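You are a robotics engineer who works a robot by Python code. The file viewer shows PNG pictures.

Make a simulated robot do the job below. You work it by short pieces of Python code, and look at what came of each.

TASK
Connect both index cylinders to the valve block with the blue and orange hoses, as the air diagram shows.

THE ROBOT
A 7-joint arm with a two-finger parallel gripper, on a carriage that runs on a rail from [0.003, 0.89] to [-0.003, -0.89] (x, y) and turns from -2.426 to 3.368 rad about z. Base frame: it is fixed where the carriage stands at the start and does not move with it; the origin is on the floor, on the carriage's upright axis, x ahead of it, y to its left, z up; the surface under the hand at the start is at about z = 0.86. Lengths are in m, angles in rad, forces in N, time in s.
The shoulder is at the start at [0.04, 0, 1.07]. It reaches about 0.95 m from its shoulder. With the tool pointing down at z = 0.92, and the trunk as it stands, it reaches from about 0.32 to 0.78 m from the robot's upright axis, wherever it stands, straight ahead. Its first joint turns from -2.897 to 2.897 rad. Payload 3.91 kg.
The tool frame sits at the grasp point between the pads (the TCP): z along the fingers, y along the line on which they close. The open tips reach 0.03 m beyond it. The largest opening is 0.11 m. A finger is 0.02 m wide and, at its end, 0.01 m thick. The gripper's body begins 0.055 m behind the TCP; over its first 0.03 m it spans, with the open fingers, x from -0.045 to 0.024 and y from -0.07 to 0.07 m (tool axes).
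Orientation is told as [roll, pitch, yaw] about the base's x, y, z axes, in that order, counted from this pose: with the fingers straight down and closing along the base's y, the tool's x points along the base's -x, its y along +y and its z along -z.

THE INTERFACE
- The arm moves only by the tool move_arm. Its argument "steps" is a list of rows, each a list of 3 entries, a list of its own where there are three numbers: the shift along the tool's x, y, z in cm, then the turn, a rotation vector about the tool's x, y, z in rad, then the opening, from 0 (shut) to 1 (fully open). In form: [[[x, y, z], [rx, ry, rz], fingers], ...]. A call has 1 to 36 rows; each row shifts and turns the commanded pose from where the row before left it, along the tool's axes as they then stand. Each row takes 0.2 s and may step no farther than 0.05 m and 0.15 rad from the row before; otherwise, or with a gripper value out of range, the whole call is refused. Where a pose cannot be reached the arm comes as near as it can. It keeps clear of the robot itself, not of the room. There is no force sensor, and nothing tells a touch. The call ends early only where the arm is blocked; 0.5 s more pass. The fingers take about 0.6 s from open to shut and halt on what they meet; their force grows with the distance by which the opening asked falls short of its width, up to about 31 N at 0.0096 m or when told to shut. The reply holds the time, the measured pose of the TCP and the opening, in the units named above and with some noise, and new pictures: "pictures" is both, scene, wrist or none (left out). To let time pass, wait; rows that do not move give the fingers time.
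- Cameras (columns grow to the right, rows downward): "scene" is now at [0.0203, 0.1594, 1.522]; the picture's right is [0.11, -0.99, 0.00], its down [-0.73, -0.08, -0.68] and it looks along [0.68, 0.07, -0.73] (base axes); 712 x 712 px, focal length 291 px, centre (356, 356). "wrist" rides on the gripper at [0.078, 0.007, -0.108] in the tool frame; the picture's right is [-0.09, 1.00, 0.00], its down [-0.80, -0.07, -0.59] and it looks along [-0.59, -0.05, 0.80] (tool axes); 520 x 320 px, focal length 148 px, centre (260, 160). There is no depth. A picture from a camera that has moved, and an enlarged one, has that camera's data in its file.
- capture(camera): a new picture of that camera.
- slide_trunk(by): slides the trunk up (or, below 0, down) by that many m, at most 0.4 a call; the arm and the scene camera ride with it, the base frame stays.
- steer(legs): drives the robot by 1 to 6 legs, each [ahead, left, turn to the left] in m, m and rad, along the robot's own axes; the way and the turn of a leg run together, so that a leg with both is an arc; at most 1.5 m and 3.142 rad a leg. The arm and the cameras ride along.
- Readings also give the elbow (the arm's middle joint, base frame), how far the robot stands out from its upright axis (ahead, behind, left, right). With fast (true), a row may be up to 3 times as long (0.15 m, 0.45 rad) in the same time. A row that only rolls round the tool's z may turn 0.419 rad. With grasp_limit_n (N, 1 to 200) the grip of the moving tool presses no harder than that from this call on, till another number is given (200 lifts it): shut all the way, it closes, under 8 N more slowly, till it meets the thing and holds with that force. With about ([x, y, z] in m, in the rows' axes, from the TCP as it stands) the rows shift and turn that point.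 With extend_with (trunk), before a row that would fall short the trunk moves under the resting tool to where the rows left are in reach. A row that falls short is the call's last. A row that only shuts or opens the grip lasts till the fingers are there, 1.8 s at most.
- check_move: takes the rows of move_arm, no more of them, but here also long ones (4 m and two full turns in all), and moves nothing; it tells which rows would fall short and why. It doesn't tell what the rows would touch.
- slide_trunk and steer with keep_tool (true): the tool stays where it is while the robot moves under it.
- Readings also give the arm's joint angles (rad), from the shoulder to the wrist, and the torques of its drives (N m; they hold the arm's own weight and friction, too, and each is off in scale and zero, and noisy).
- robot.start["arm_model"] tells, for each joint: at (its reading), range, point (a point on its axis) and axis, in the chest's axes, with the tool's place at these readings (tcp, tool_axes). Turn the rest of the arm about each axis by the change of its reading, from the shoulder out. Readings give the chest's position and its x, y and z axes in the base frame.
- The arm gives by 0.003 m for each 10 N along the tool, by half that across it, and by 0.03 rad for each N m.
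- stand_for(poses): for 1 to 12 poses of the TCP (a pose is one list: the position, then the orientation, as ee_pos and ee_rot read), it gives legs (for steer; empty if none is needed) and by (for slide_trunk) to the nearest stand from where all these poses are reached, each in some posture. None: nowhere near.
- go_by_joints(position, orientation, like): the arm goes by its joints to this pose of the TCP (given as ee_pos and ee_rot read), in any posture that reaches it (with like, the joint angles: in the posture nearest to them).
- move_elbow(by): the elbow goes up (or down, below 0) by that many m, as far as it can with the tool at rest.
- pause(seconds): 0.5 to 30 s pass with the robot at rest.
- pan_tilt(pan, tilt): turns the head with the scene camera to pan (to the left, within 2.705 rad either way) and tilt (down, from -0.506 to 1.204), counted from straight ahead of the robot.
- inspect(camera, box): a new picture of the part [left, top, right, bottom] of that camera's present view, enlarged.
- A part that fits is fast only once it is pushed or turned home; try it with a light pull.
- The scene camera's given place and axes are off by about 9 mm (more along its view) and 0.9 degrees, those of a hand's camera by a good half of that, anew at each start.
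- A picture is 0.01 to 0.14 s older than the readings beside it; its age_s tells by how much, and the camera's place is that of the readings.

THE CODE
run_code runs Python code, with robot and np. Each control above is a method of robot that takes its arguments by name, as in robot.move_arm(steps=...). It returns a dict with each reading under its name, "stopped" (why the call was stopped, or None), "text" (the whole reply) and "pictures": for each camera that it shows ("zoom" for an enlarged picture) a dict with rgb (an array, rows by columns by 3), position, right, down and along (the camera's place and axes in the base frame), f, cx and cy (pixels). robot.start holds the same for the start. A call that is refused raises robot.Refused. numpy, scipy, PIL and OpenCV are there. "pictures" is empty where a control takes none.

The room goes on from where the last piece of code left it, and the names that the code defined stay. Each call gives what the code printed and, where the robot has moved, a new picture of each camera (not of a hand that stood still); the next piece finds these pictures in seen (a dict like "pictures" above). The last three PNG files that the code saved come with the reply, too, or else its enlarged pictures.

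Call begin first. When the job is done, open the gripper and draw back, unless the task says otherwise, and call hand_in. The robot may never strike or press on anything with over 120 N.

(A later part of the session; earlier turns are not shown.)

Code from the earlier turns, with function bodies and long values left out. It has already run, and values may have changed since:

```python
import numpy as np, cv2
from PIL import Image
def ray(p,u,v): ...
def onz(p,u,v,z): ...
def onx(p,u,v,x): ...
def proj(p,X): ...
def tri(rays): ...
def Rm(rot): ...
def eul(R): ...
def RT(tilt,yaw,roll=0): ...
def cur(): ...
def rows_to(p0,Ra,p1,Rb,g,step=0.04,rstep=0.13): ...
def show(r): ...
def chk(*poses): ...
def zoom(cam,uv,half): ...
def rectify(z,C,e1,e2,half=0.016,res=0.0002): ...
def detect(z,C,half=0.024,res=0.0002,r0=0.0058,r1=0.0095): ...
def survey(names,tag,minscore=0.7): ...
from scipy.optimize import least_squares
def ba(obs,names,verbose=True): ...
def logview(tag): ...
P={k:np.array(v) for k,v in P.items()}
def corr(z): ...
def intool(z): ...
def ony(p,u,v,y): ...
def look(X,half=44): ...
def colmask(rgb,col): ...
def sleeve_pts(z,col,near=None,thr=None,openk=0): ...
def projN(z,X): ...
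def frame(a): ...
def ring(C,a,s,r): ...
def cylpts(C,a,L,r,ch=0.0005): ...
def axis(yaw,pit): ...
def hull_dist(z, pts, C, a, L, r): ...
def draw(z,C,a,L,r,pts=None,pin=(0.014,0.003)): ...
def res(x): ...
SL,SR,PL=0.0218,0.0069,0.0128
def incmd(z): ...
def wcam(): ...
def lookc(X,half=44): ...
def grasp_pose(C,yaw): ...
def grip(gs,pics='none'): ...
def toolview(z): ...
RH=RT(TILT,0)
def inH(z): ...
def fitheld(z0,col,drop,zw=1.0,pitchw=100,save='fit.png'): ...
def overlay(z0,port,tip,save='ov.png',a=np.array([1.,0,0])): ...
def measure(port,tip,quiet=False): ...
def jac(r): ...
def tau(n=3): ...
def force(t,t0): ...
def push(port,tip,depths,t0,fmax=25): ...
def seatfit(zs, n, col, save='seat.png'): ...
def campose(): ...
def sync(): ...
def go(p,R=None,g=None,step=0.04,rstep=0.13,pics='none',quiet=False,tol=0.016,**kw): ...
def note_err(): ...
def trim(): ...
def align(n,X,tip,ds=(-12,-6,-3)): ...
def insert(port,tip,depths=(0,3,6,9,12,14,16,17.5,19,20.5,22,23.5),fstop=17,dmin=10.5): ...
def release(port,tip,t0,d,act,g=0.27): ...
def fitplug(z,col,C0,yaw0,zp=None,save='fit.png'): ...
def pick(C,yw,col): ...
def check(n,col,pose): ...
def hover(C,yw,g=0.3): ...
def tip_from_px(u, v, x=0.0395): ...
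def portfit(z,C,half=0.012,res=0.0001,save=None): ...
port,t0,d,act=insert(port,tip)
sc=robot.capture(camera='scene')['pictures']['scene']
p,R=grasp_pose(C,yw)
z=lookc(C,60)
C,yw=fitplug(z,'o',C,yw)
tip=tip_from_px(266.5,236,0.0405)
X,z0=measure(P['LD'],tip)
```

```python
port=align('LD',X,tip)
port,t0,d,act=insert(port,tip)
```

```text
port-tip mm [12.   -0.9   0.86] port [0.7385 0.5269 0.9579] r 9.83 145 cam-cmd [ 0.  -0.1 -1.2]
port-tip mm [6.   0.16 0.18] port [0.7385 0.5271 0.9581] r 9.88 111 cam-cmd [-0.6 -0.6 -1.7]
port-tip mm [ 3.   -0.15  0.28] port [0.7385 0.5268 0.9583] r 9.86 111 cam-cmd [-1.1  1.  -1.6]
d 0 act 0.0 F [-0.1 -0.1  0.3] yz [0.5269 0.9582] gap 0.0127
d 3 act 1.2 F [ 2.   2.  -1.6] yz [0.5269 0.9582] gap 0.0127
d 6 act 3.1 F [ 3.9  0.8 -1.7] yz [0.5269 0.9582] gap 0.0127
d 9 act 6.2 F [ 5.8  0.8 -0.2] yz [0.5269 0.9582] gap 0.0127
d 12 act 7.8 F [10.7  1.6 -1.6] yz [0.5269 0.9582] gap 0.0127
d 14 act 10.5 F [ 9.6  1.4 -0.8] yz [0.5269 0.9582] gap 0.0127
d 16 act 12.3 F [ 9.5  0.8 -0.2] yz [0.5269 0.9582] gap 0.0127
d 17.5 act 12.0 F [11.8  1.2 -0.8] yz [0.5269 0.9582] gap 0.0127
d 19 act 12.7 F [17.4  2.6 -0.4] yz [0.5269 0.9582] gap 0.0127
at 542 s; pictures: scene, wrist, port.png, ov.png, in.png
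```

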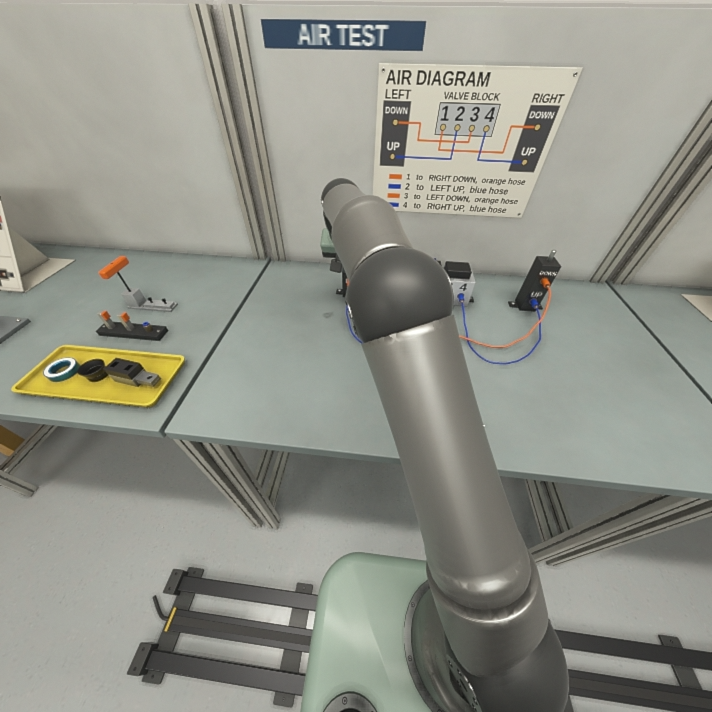

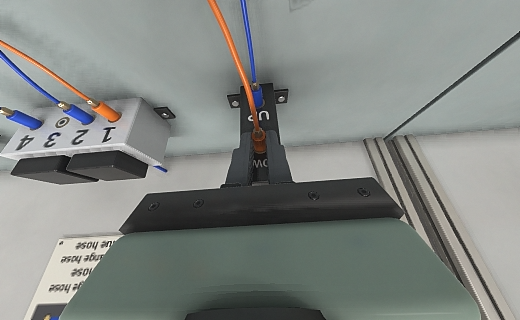

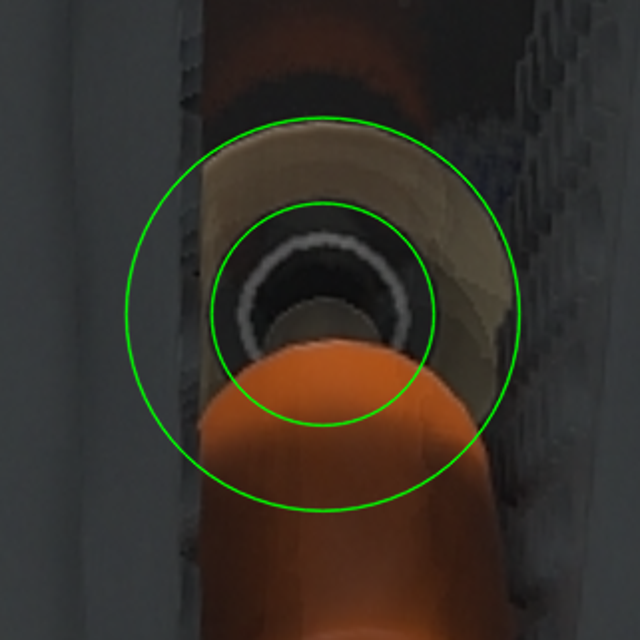

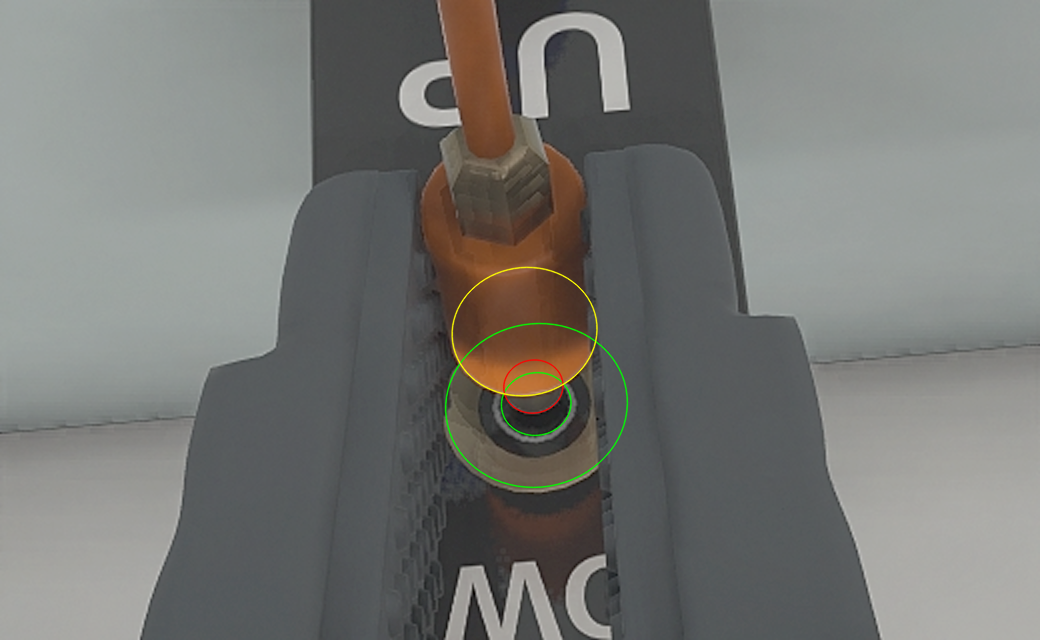

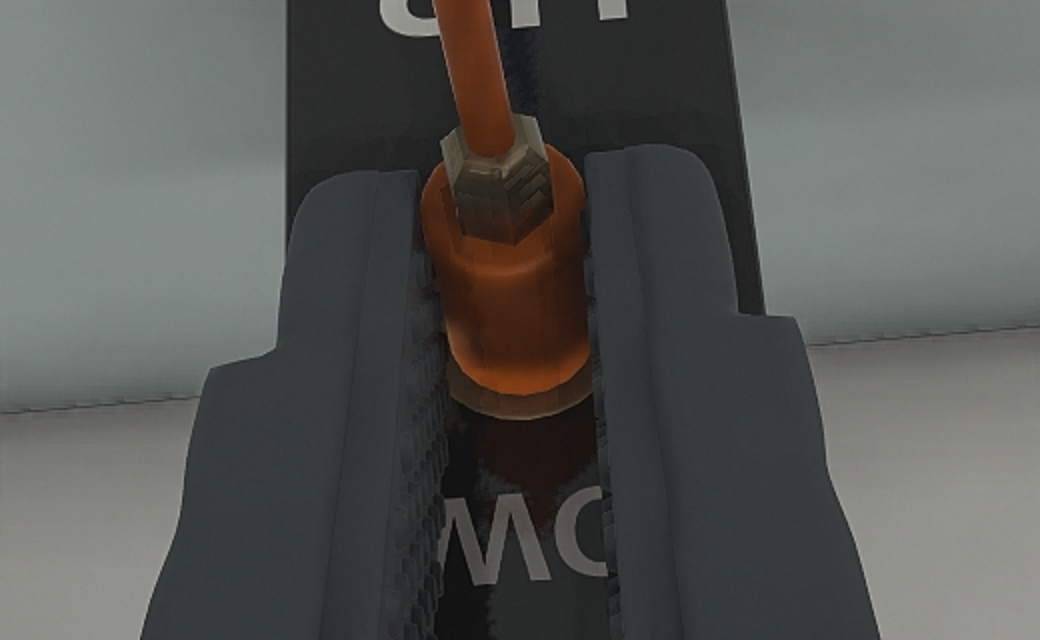

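```python
release(port,tip,t0,d+0.5,act)
P['LD'][1:]=port[1:]
go([0.64,0.50,1.06],RT(20,20),quiet=True)
check('LD','o',([0.645,0.47,1.06],RT(12,50)))
go([0.50,0.33,1.06],RT(10,-30),g=0.6)
go([0.42,0.27,1.0],RT(10,-105),g=0.5);note_err()
```

```text
d 20.5 F [20.1  3.3 -0. ] ee-cmd [-7.8  0.5 -1. ] cam-cmd [-6.9  1.4 -0.5] gap 0.0127
d 17.24030162606175 F [11.8  1.6 -0.8] ee-cmd [-4.7  0.4 -1.3] cam-cmd [-3.5  0.7  0.6] gap 0.0127
gap 0.0287 None
pos [0.6451 0.4693 1.058 ] rot [ -0.1 -12.1  50. ] gap 0.0989 q [-0.33  0.58 -0.12  0.99  0.19  1.41 -0.65] err [ 0.1 -0.7 -2. ] [-0.   -0.14 -0.  ]
ring [0.7385 0.5291 0.9577] 9.86 48
LD front offset mm [-1.71 -1.69  2.84] yaw,pitch [2.  0.1]
pos [0.5    0.3311 1.0574] rot [  0.1 -10.3 -30. ] gap 0.0655 q [-0.51  0.1  -0.38  1.68 -0.08  1.23  0.68] err [ 0.   1.1 -2.6] [-0.06 -0.33 -0.  ]
pos [0.4188 0.2702 0.9983] rot [   0.2   -9.9 -105.3] gap 0.0548 q [-0.49  0.   -0.43  1.95 -0.17  1.25  1.96] err [-1.2  0.2 -1.7] [ 0.08 -0.26 -0.27]
at 558 s; pictures: scene, wrist, gap.png, seat.png
```

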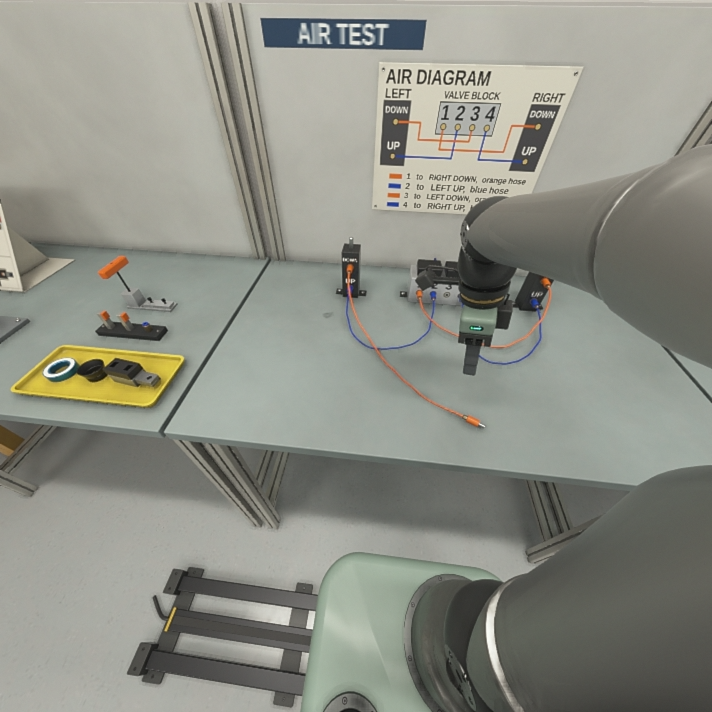

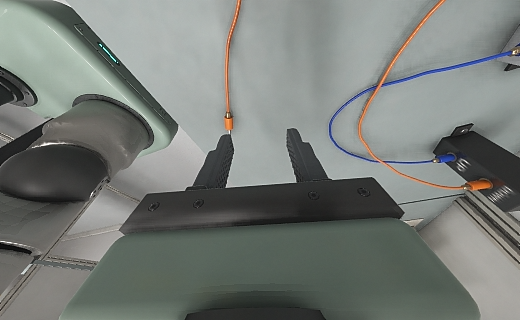

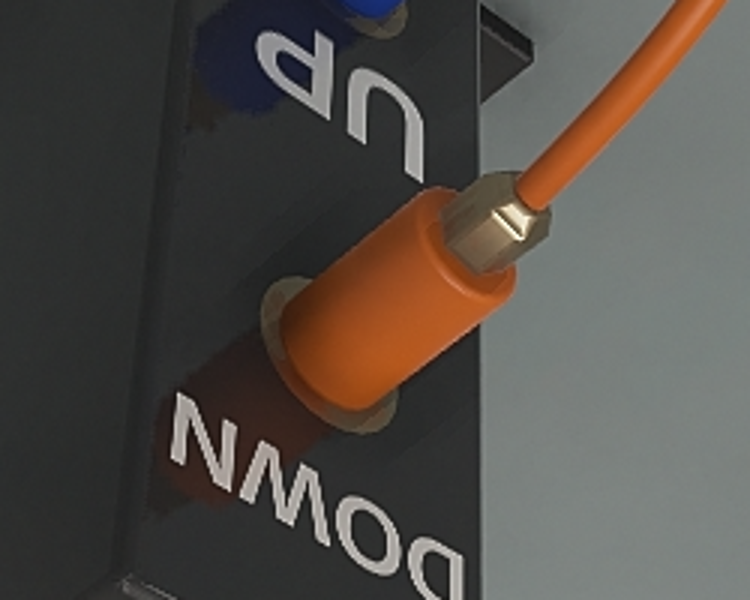

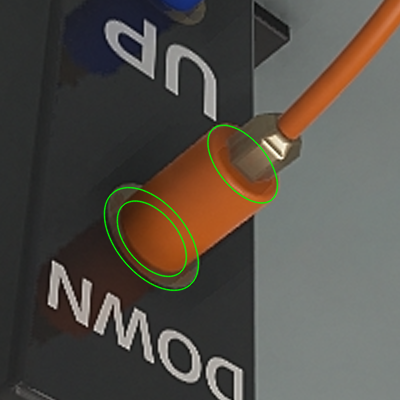

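```python
C=onz(wcam(),229,123,0.868);yw=np.radians(-112)
go(C+[0.005,0.01,0.11],RT(12,-112));note_err()
z=lookc(C,60);C,yw=fitplug(z,'o',C,yw)
p,R=grasp_pose(C,yw);chk((p,R))
hover(C,yw)
tip=pick(C,yw,'o')
```

```text
pos [0.36   0.2511 0.9778] rot [   0.1  -12.  -111.8] gap 0.0548 q [-0.59 -0.13 -0.51  2.14 -0.27  1.22  2.14] err [-0.2  0.6 -0.2] [-0.05 -0.04  0.23]
plug [0.3551 0.242  0.8678] yaw -115.98 scale 0.979 medres 0.18 cam-cmd [ 0.3  3.  -0.3]
every row is in reach
pos [0.3625 0.257  0.9354] rot [   0.1  -30.2 -116.2] gap 0.0328 q [-0.61  0.07 -0.44  2.15 -0.41  1.28  2.38] err [ 0.4  0.6 -2.4] [-0.2   0.04 -0.19]
trim [-0.1  1.  -1.2] [-0.02 -0.07  0.04] from [[-0.6, 0.7, -1.3], [0.4, 1.5, -0.3], [-0.3, 0.9, -2.0]]
plug [0.355  0.2424 0.8678] yaw -115.84 scale 0.981 medres 0.36 cam-cmd [-0.4  0.8 -0.2]
touch -3 [-0.3  0.2 -6.5] 0.8912436616661299
plug [0.3545 0.2427 0.8674] yaw -115.7 scale 0.972 medres 0.57 cam-cmd [ 0.8  0.4 -0.3]
 along 16.0 lat -0.6 dyaw 0.1
gap 0.0126 None
pos [0.3611 0.2553 0.9318] rot [   0.1  -30.  -116. ] gap 0.0126 q [-0.6   0.07 -0.44  2.15 -0.41  1.27  2.38] err [-0.8 -1.5 -0.4] [-0.04 -0.03 -0.1 ]
held [ 19.49  -0.54 -27.18] yaw,pitch [-0.42  0.02] tip [ 43.19  -0.71 -27.17]
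at 576 s; pictures: scene, wrist, fit.png, held.png
```

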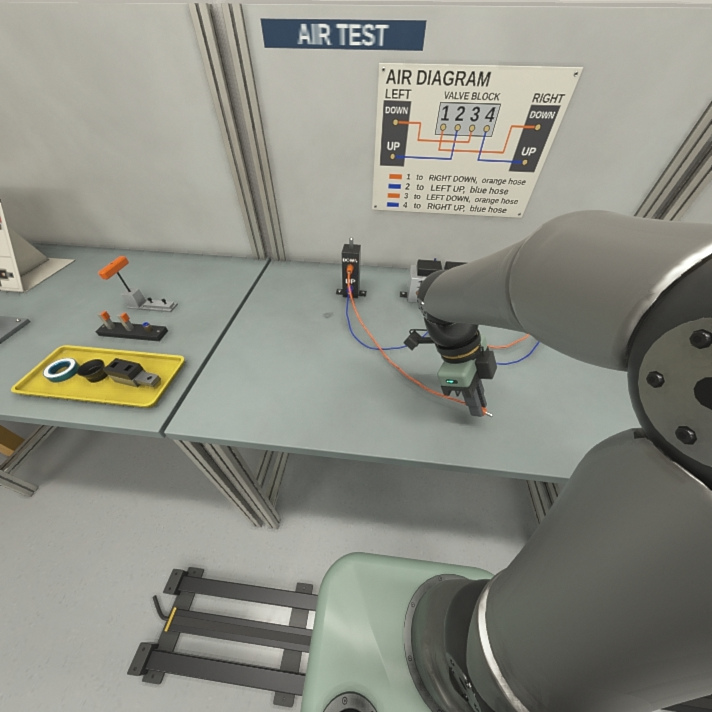

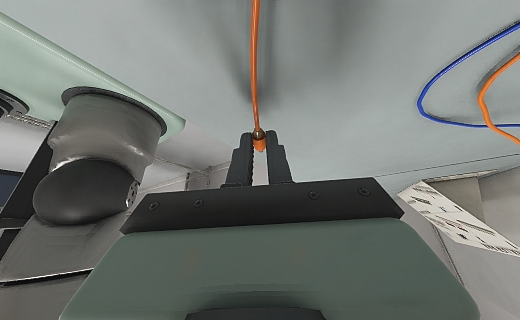

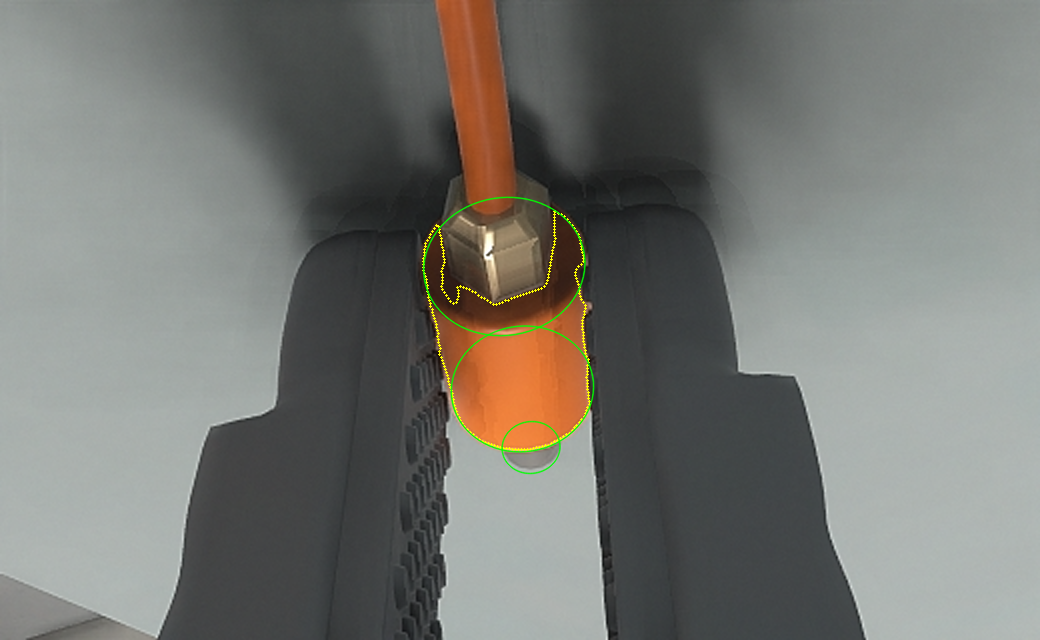

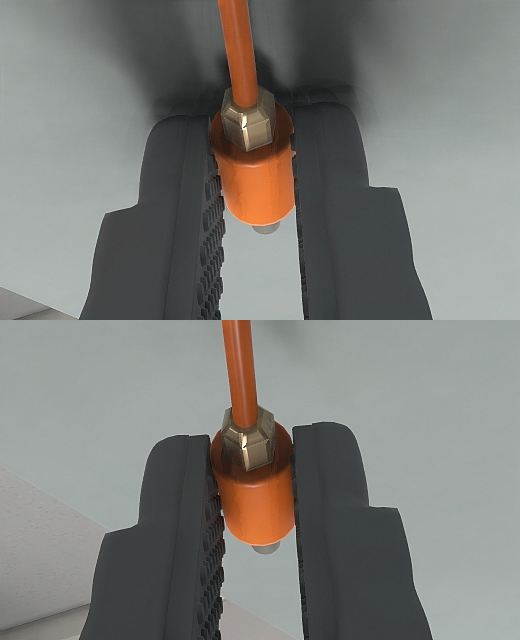

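```python
tip=tip_from_px(265.8,234,0.040);print(tip)
P['3']=np.array([0.7373,0.2575,0.8955])
go([0.45,0.26,0.96],RT(30,-85),step=0.02,rstep=0.1)
go([0.55,0.25,0.975],RT(30,-35),step=0.02,rstep=0.1)
go([0.65,0.2578,0.975],RH,step=0.02,rstep=0.1);robot.pause(seconds=0.5)
w=robot.capture(camera='wrist')['pictures']['wrist'];Image.fromarray(w['rgb'][:200,120:400]).resize((1120,800),Image.BICUBIC).save('w.png')
```

```text
[ 0.04   -0.0004 -0.0257]
pos [0.451  0.2597 0.9585] rot [ -0.1 -29.9 -84.8] gap 0.0126 q [-0.57  0.13 -0.4   2.   -0.52  1.13  1.91] err [ 1.  -0.3 -1.5] [0.14 0.06 0.17]
pos [0.5504 0.2472 0.9768] rot [ -0.2 -29.9 -35.1] gap 0.0126 q [-0.38  0.15 -0.35  1.92 -0.41  0.7   0.93] err [ 0.4 -2.8  1.8] [-0.11  0.19 -0.24]
pos [0.6487 0.257  0.9741] rot [  0.2 -30.3   0.1] gap 0.0126 q [-0.    0.34 -0.06  1.66  0.09  0.62 -0.11] err [-1.3 -0.8 -0.9] [ 0.2  -0.31  0.17]
at 583 s; pictures: scene, wrist, w.png
```

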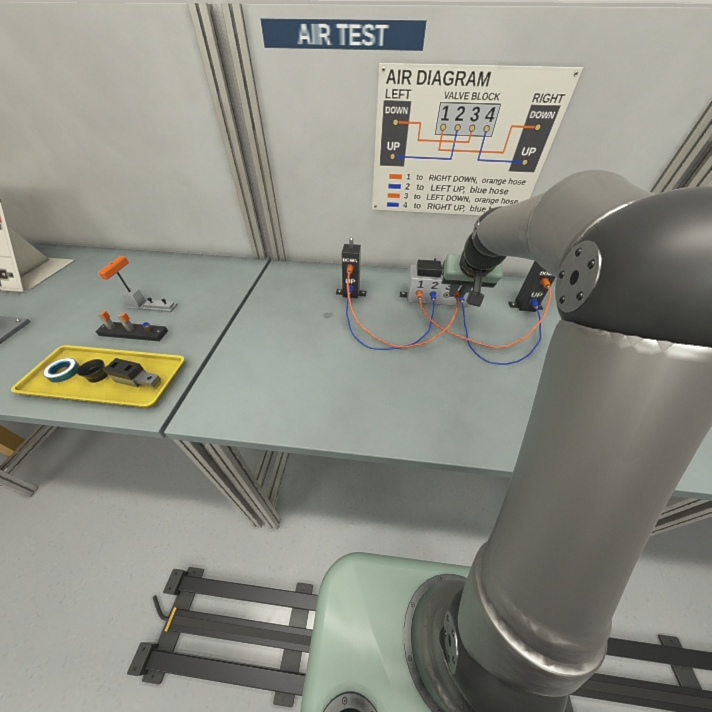

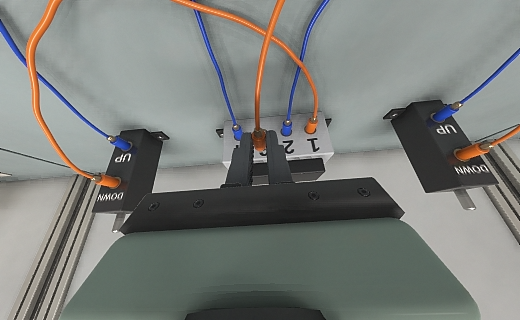

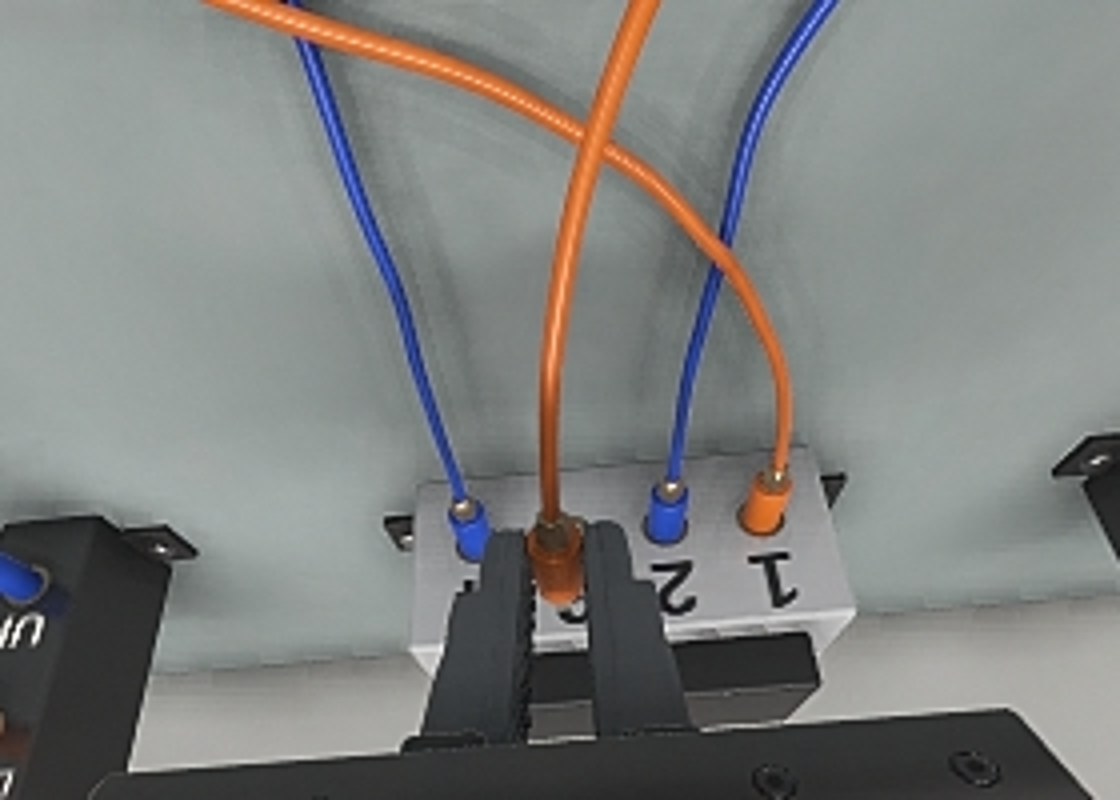

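```python
go(P['3']-tip+[-0.032,0,0.008],RH,step=0.012)
X,z0=measure(P['3'],tip)
port=align('3',X,tip)
```

```text
pos [0.6651 0.2554 0.9274] rot [  0.2 -30.3  -0.1] gap 0.0126 q [ 0.    0.42 -0.05  1.67  0.1   0.52 -0.12] err [-0.2 -2.5 -1.8] [ 0.2  -0.31  0.06]
port-tip mm [32.    2.14 -8.69] port [0.7373 0.2596 0.8948] r 9.48 123 cam-cmd [-0.3 -2.2 -2.5]
port-tip mm [12.    0.5   0.15] port [0.7373 0.2601 0.895 ] r 9.48 136 cam-cmd [-1.4 -2.1 -2.2]
port-tip mm [ 6.   -0.    0.72] port [0.7373 0.2601 0.8957] r 9.45 129 cam-cmd [-1.6 -1.5 -1.2]
port-tip mm [3.   0.3  0.29] port [0.7373 0.2604 0.8957] r 9.48 109 cam-cmd [-1.4 -2.2 -0.9]
at 588 s; pictures: scene, wrist, port.png, ov.png
```

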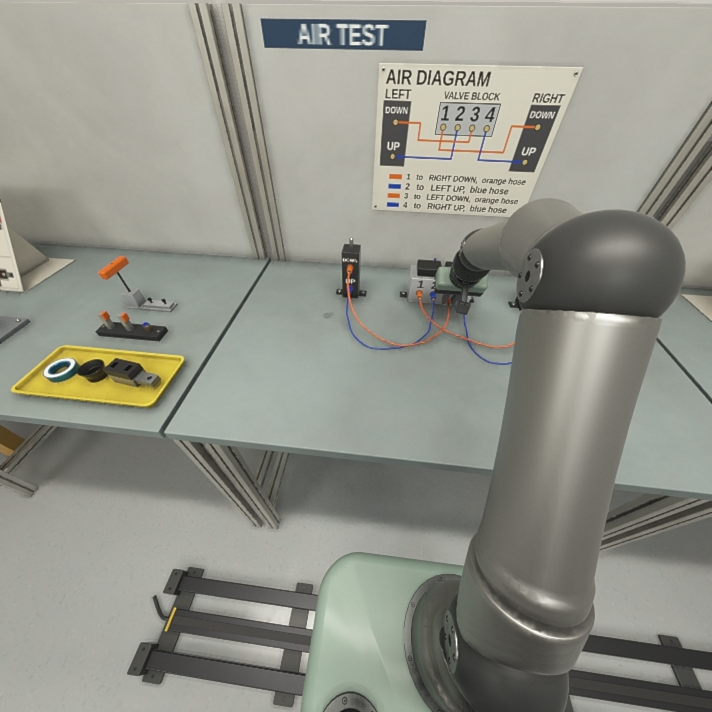

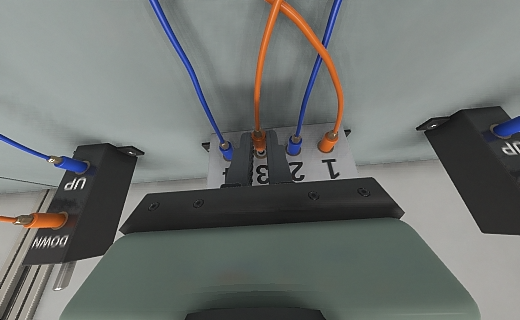

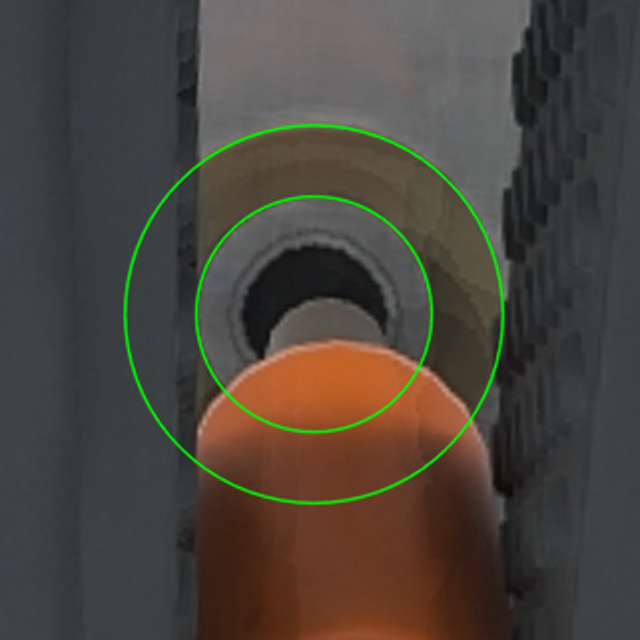

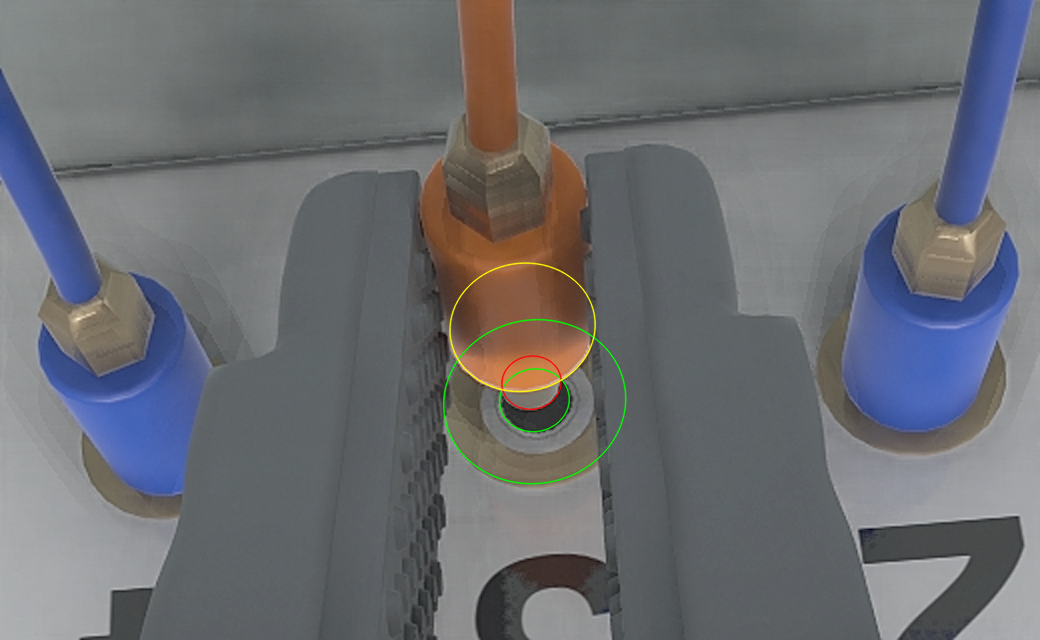

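```python
port,t0,d,act=insert(port,tip)
```

```text
d 0 act -0.2 F [-0.3 -0.2  0.4] yz [0.2603 0.8956] gap 0.0126
d 3 act 1.5 F [0.5 0.5 0.4] yz [0.2603 0.8956] gap 0.0126
d 6 act 3.6 F [ 3.8  0.4 -1.6] yz [0.2603 0.8956] gap 0.0126
d 9 act 5.8 F [ 5.   0.4 -1.5] yz [0.2603 0.8956] gap 0.0126
d 12 act 7.6 F [8.8 0.9 0.7] yz [0.2603 0.8956] gap 0.0126
d 14 act 9.5 F [11.6  1.2  1.2] yz [0.2603 0.8956] gap 0.0126
d 16 act 12.0 F [8.8 1.3 2. ] yz [0.2603 0.8956] gap 0.0126
d 17.5 act 12.5 F [12.5 -1.   1.8] yz [0.2603 0.8955] gap 0.0126
d 19 act 12.9 F [15.3 -0.5  1.7] yz [0.2603 0.8955] gap 0.0126
d 20.5 act 13.5 F [17.5 -0.3  1.8] yz [0.2603 0.8955] gap 0.0126
at 609 s; pictures: scene, wrist, in.png
```

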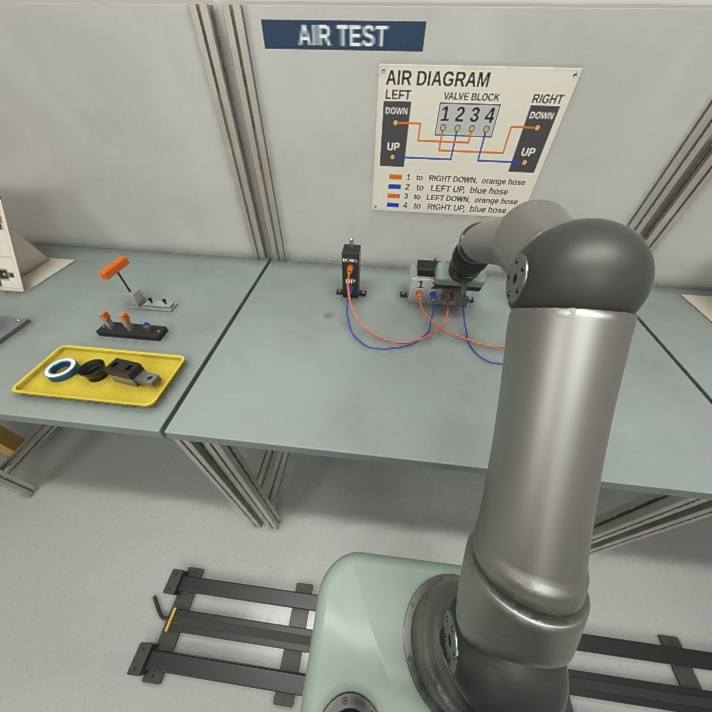

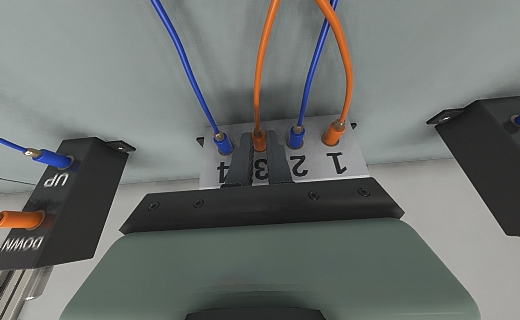

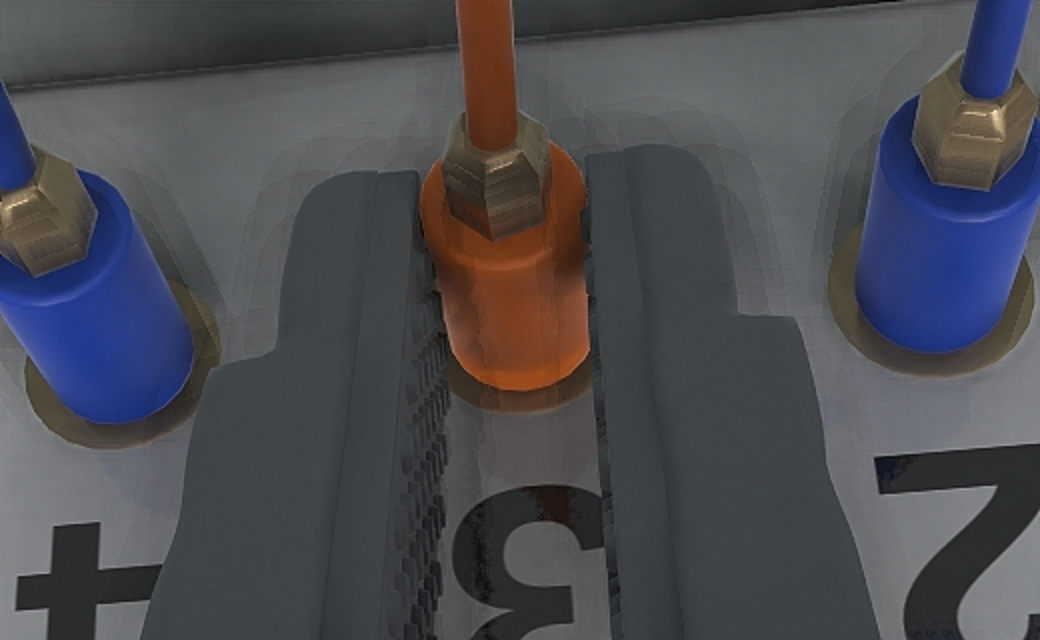

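```python
release(port,tip,t0,d+0.5,act,g=0.2)
go([0.66,0.28,1.03],RT(5,0),g=0.2,quiet=True)
def crop(n):
    z=lookc(P[n]-[0.01,0,0]);im=z['rgb'][70:250,170:350]
    im=cv2.resize(im,(400,400),interpolation=cv2.INTER_CUBIC);im=np.ascontiguousarray(np.clip(255*(im/255.)**0.8,0,255).astype(np.uint8))
    cv2.putText(im,n,(8,30),cv2.FONT_HERSHEY_SIMPLEX,1,(255,255,0),2);return im
tiles={}
go([0.665,0.30,1.07],RT(-8,0),g=1.0);robot.pause(seconds=0.5)
for n in '1234': tiles[n]=crop(n)
go([0.63,0.45,1.08],RT(5,45));robot.pause(seconds=0.5)
for n in ['LU','LD']: tiles[n]=crop(n)
go([0.60,0.28,1.08],RT(5,0),quiet=True)
go([0.63,0.11,1.08],RT(5,-45));robot.pause(seconds=0.5)
for n in ['RU','RD']: tiles[n]=crop(n)
Image.fromarray(np.vstack([np.hstack([tiles[n] for n in '1234']),np.hstack([tiles[n] for n in ['LU','LD','RU','RD']])])).save('all.png')
```

```text
d 22.0 F [20.5 -0.3 -0.1] ee-cmd [-8.3 -1.4 -0.4] cam-cmd [-7.1 -1.7  1.6] gap 0.0126
d 18.03834195213303 F [9.3 0.9 2.2] ee-cmd [-4.4 -1.3 -0.7] cam-cmd [-3.3 -0.9  2.1] gap 0.0126
gap 0.0219 None
pos [0.6639 0.2981 1.0684] rot [ 0.1  8.  -0.1] gap 0.1099 q [-0.04  0.87 -0.06  0.42  0.05  1.99  0.02] err [-1.1 -1.9 -1.6] [ 0.11 -0.04 -0.13]
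pos [0.6306 0.4482 1.0793] rot [-0.1 -5.2 45.1] gap 0.1099 q [-0.22  0.58  0.1   0.91 -0.01  1.57 -0.49] err [ 0.6 -1.8 -0.7] [ 0.11 -0.19  0.09]
pos [0.6295 0.1087 1.0791] rot [  0.2  -4.9 -44.9] gap 0.1099 q [ 0.14  0.6  -0.27  0.9   0.12  1.59  0.43] err [-0.5 -1.3 -0.9] [ 0.21 -0.03  0.15]
at 626 s; pictures: scene, wrist, all.png
```

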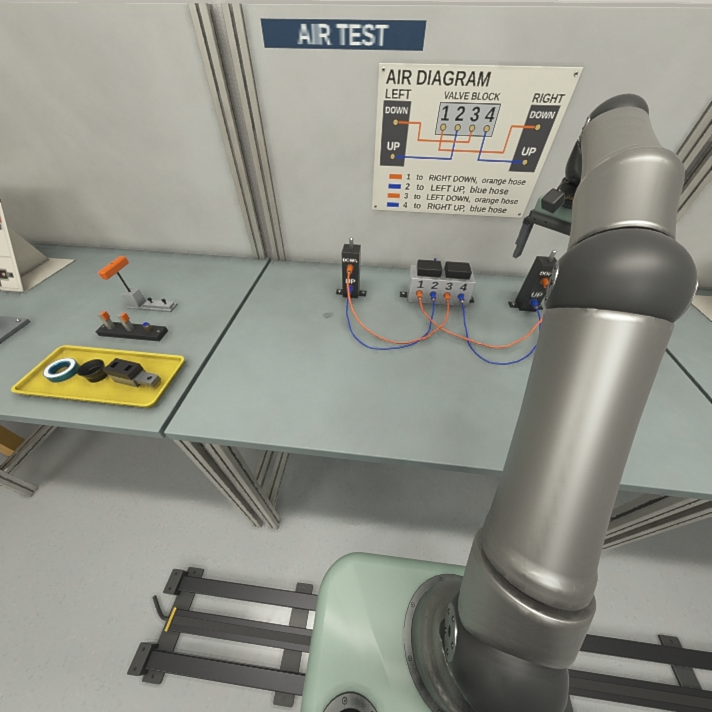

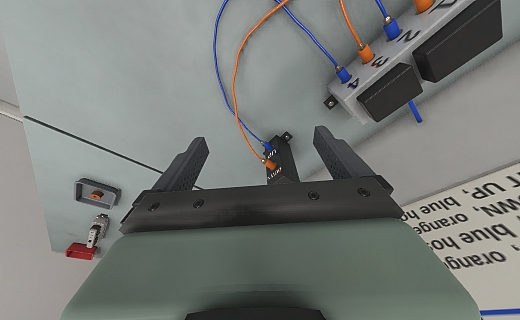

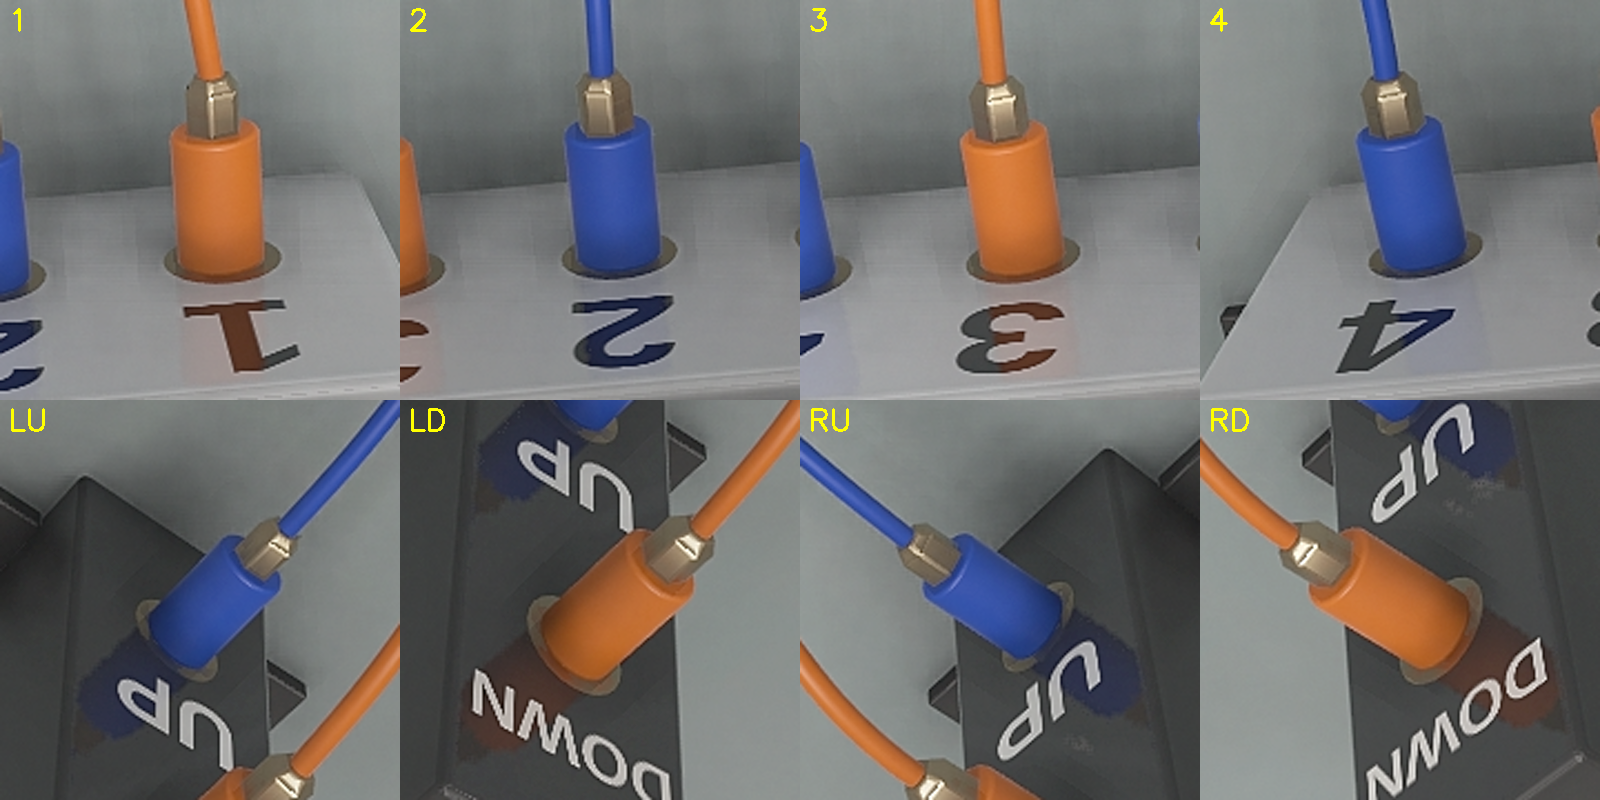

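```python
P['LU']=np.array([0.7375,0.5265,0.8955])
go([0.60,0.30,1.08],RT(10,0),quiet=True)
zs=[]
for pose in [([0.655,0.455,1.06],RT(5,55)),([0.60,0.53,1.08],RT(15,0)),([0.665,0.60,1.03],RT(15,-50)),([0.68,0.62,0.98],RT(25,-65))]:
    go(*pose,g=0.9);robot.pause(seconds=0.5)
    if abs(pose[0][1]-0.53)>0.01: zs.append(lookc(P['LU']-[0.01,0,0]))
def tiltfit(zs,n,col):
    vs=[]
    for z in zs:
        uv=proj(z,P[n]-[0.011,0,0]);vs.append((z,sleeve_pts(z,col,near=(uv[0],uv[1],30),thr=0.38)))
    def res(x): return np.r_[np.concatenate([hull_dist(z,p[::2]+x[5+2*i:7+2*i],P[n]+x[:3]/1000,axis(x[3],x[4]),SL*.985,SR*.985) for i,(z,p) in enumerate(vs)]),x[5:]*0.3]
    x0=np.r_[-11,0,0,0,0,np.zeros(2*len(vs))];xs=np.r_[1,1,1,.05,.05,np.ones(2*len(vs))*3]
    s=least_squares(res,x0,loss='soft_l1',x_scale=xs);s=least_squares(res,s.x,loss='cauchy',f_scale=0.7,x_scale=xs);x=s.x
    print(n,x[:3].round(1),'yaw,pitch',np.degrees(x[3:5]).round(1),x[5:].round(1));ims=[]
    for i,(z,p) in enumerate(vs):
        z=dict(z);z['cx']-=x[5+2*i];z['cy']-=x[6+2*i]
        ims.append(draw(z,P[n]+x[:3]/1000,axis(x[3],x[4]),SL*.985,SR*.985,None,(0,0.0094))[100:540,300:740])
    raw=[cv2.resize(z['rgb'],None,fx=2,fy=2,interpolation=cv2.INTER_CUBIC)[100:540,300:740] for z,p in vs]
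    Image.fromarray(np.vstack([np.hstack(raw),np.hstack(ims)])).save('seat.png')
tiltfit(zs,'LU','b')
```

```text
pos [0.6536 0.4554 1.0581] rot [ 0.  -5.  55.2] gap 0.0988 q [-0.22  0.68  0.11  0.8  -0.01  1.6  -0.67] err [-1.4  0.4 -1.9] [-0.01  0.01  0.23]
pos [0.5992 0.5286 1.0787] rot [  0.2 -14.9   0.1] gap 0.0988 q [-0.51  0.46 -0.08  1.13 -0.07  1.32  0.44] err [-0.8 -1.4 -1.3] [0.17 0.1  0.1 ]
would fall short: row 7 (row 7: the arm is stretched; short by 0.01 m and 0.07 rad; the last pose is in reach with the trunk moved by 0.05 m; with extend_with the robot looks for a place from which the rows are in reach)
Traceback (most recent call last):
  File "code70", line 6, in <module>
    go(*pose,g=0.9);robot.pause(seconds=0.5)
    ~~^^^^^^^^^^^^^
  File "code32", line 19, in go
    if 'every row is in reach' not in t: print(t);raise RuntimeError('reach')
                                                  ^^^^^^^^^^^^^^^^^^^^^^^^^^^
RuntimeError: reach
at 632 s; pictures: scene, wrist, 1467_zoom.png
```

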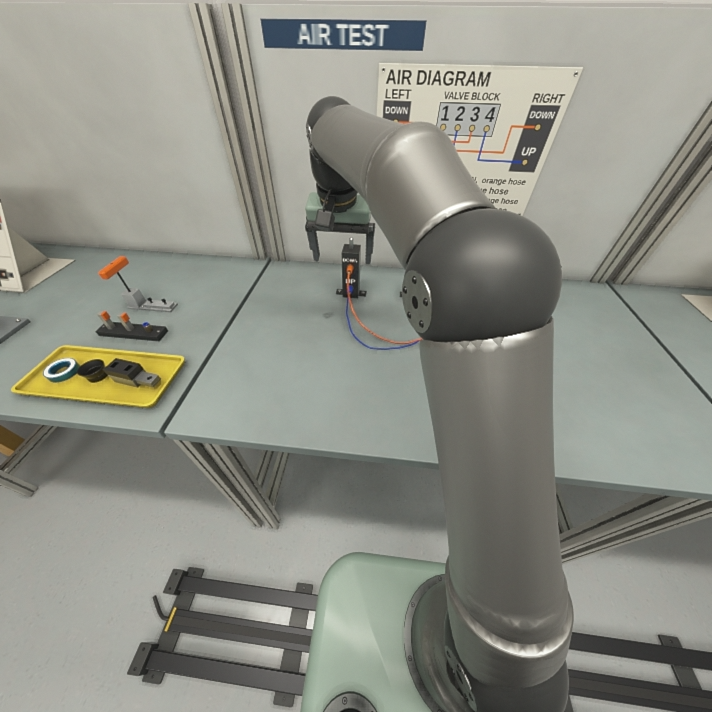

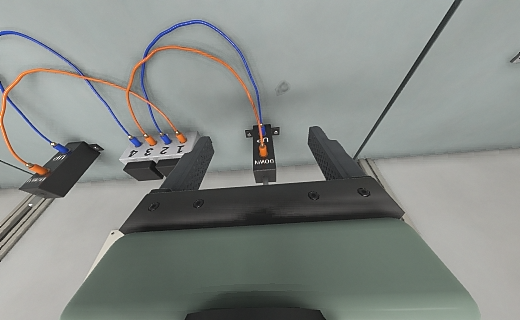

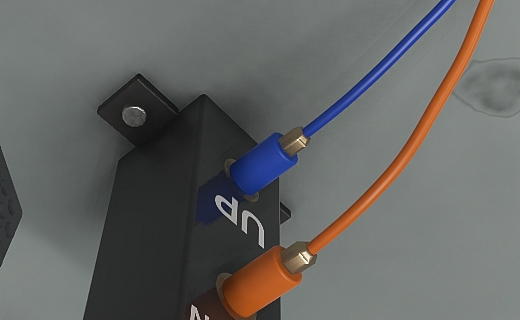

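```python
for pose in [([0.60,0.62,1.03],RT(20,-30)),([0.635,0.62,0.96],RT(25,-35))]:
    go(*pose,g=0.9);robot.pause(seconds=0.5)
    zs.append(lookc(P['LU']-[0.01,0,0]))
def tiltfit(zs,n,col):
    vs=[]
    for z in zs:
        uv=proj(z,P[n]-[0.011,0,0]);vs.append((z,sleeve_pts(z,col,near=(uv[0],uv[1],30),thr=0.38)))
    def res(x): return np.r_[np.concatenate([hull_dist(z,p[::2]+x[5+2*i:7+2*i],P[n]+x[:3]/1000,axis(x[3],x[4]),SL*.985,SR*.985) for i,(z,p) in enumerate(vs)]),x[5:]*0.3]
    x0=np.r_[-11,0,0,0,0,np.zeros(2*len(vs))];xs=np.r_[1,1,1,.05,.05,np.ones(2*len(vs))*3]
    s=least_squares(res,x0,loss='soft_l1',x_scale=xs);s=least_squares(res,s.x,loss='cauchy',f_scale=0.7,x_scale=xs);x=s.x
    print(n,x[:3].round(1),'yaw,pitch',np.degrees(x[3:5]).round(1),x[5:].round(1));ims=[]
    for i,(z,p) in enumerate(vs):
        z=dict(z);z['cx']-=x[5+2*i];z['cy']-=x[6+2*i]
        ims.append(draw(z,P[n]+x[:3]/1000,axis(x[3],x[4]),SL*.985,SR*.985,None,(0,0.0094))[100:540,300:740])
    raw=[cv2.resize(z['rgb'],None,fx=2,fy=2,interpolation=cv2.INTER_CUBIC)[100:540,300:740] for z,p in vs]
    Image.fromarray(np.vstack([np.hstack(raw),np.hstack(ims)])).save('seat.png')
tiltfit(zs,'LU','b')
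```

```text
pos [0.598  0.6202 1.0286] rot [  0.1 -20.1 -29.9] gap 0.0988 q [-0.75  0.66 -0.22  0.96 -0.19  1.37  1.14] err [-2.   0.2 -1.4] [ 0.02 -0.07  0.11]
pos [0.6335 0.6206 0.9585] rot [  0.1 -25.1 -35.1] gap 0.0988 q [-0.77  0.77 -0.26  0.99 -0.24  1.25  1.26] err [-1.5  0.6 -1.5] [-0.01 -0.11 -0.04]
LU [ -3.4   9.7 -13. ] yaw,pitch [ 1.6 -1.4] [  2.2  -0.2  27.8 -26.5  34.1 -43.8]
at 636 s; pictures: scene, wrist, seat.png
```

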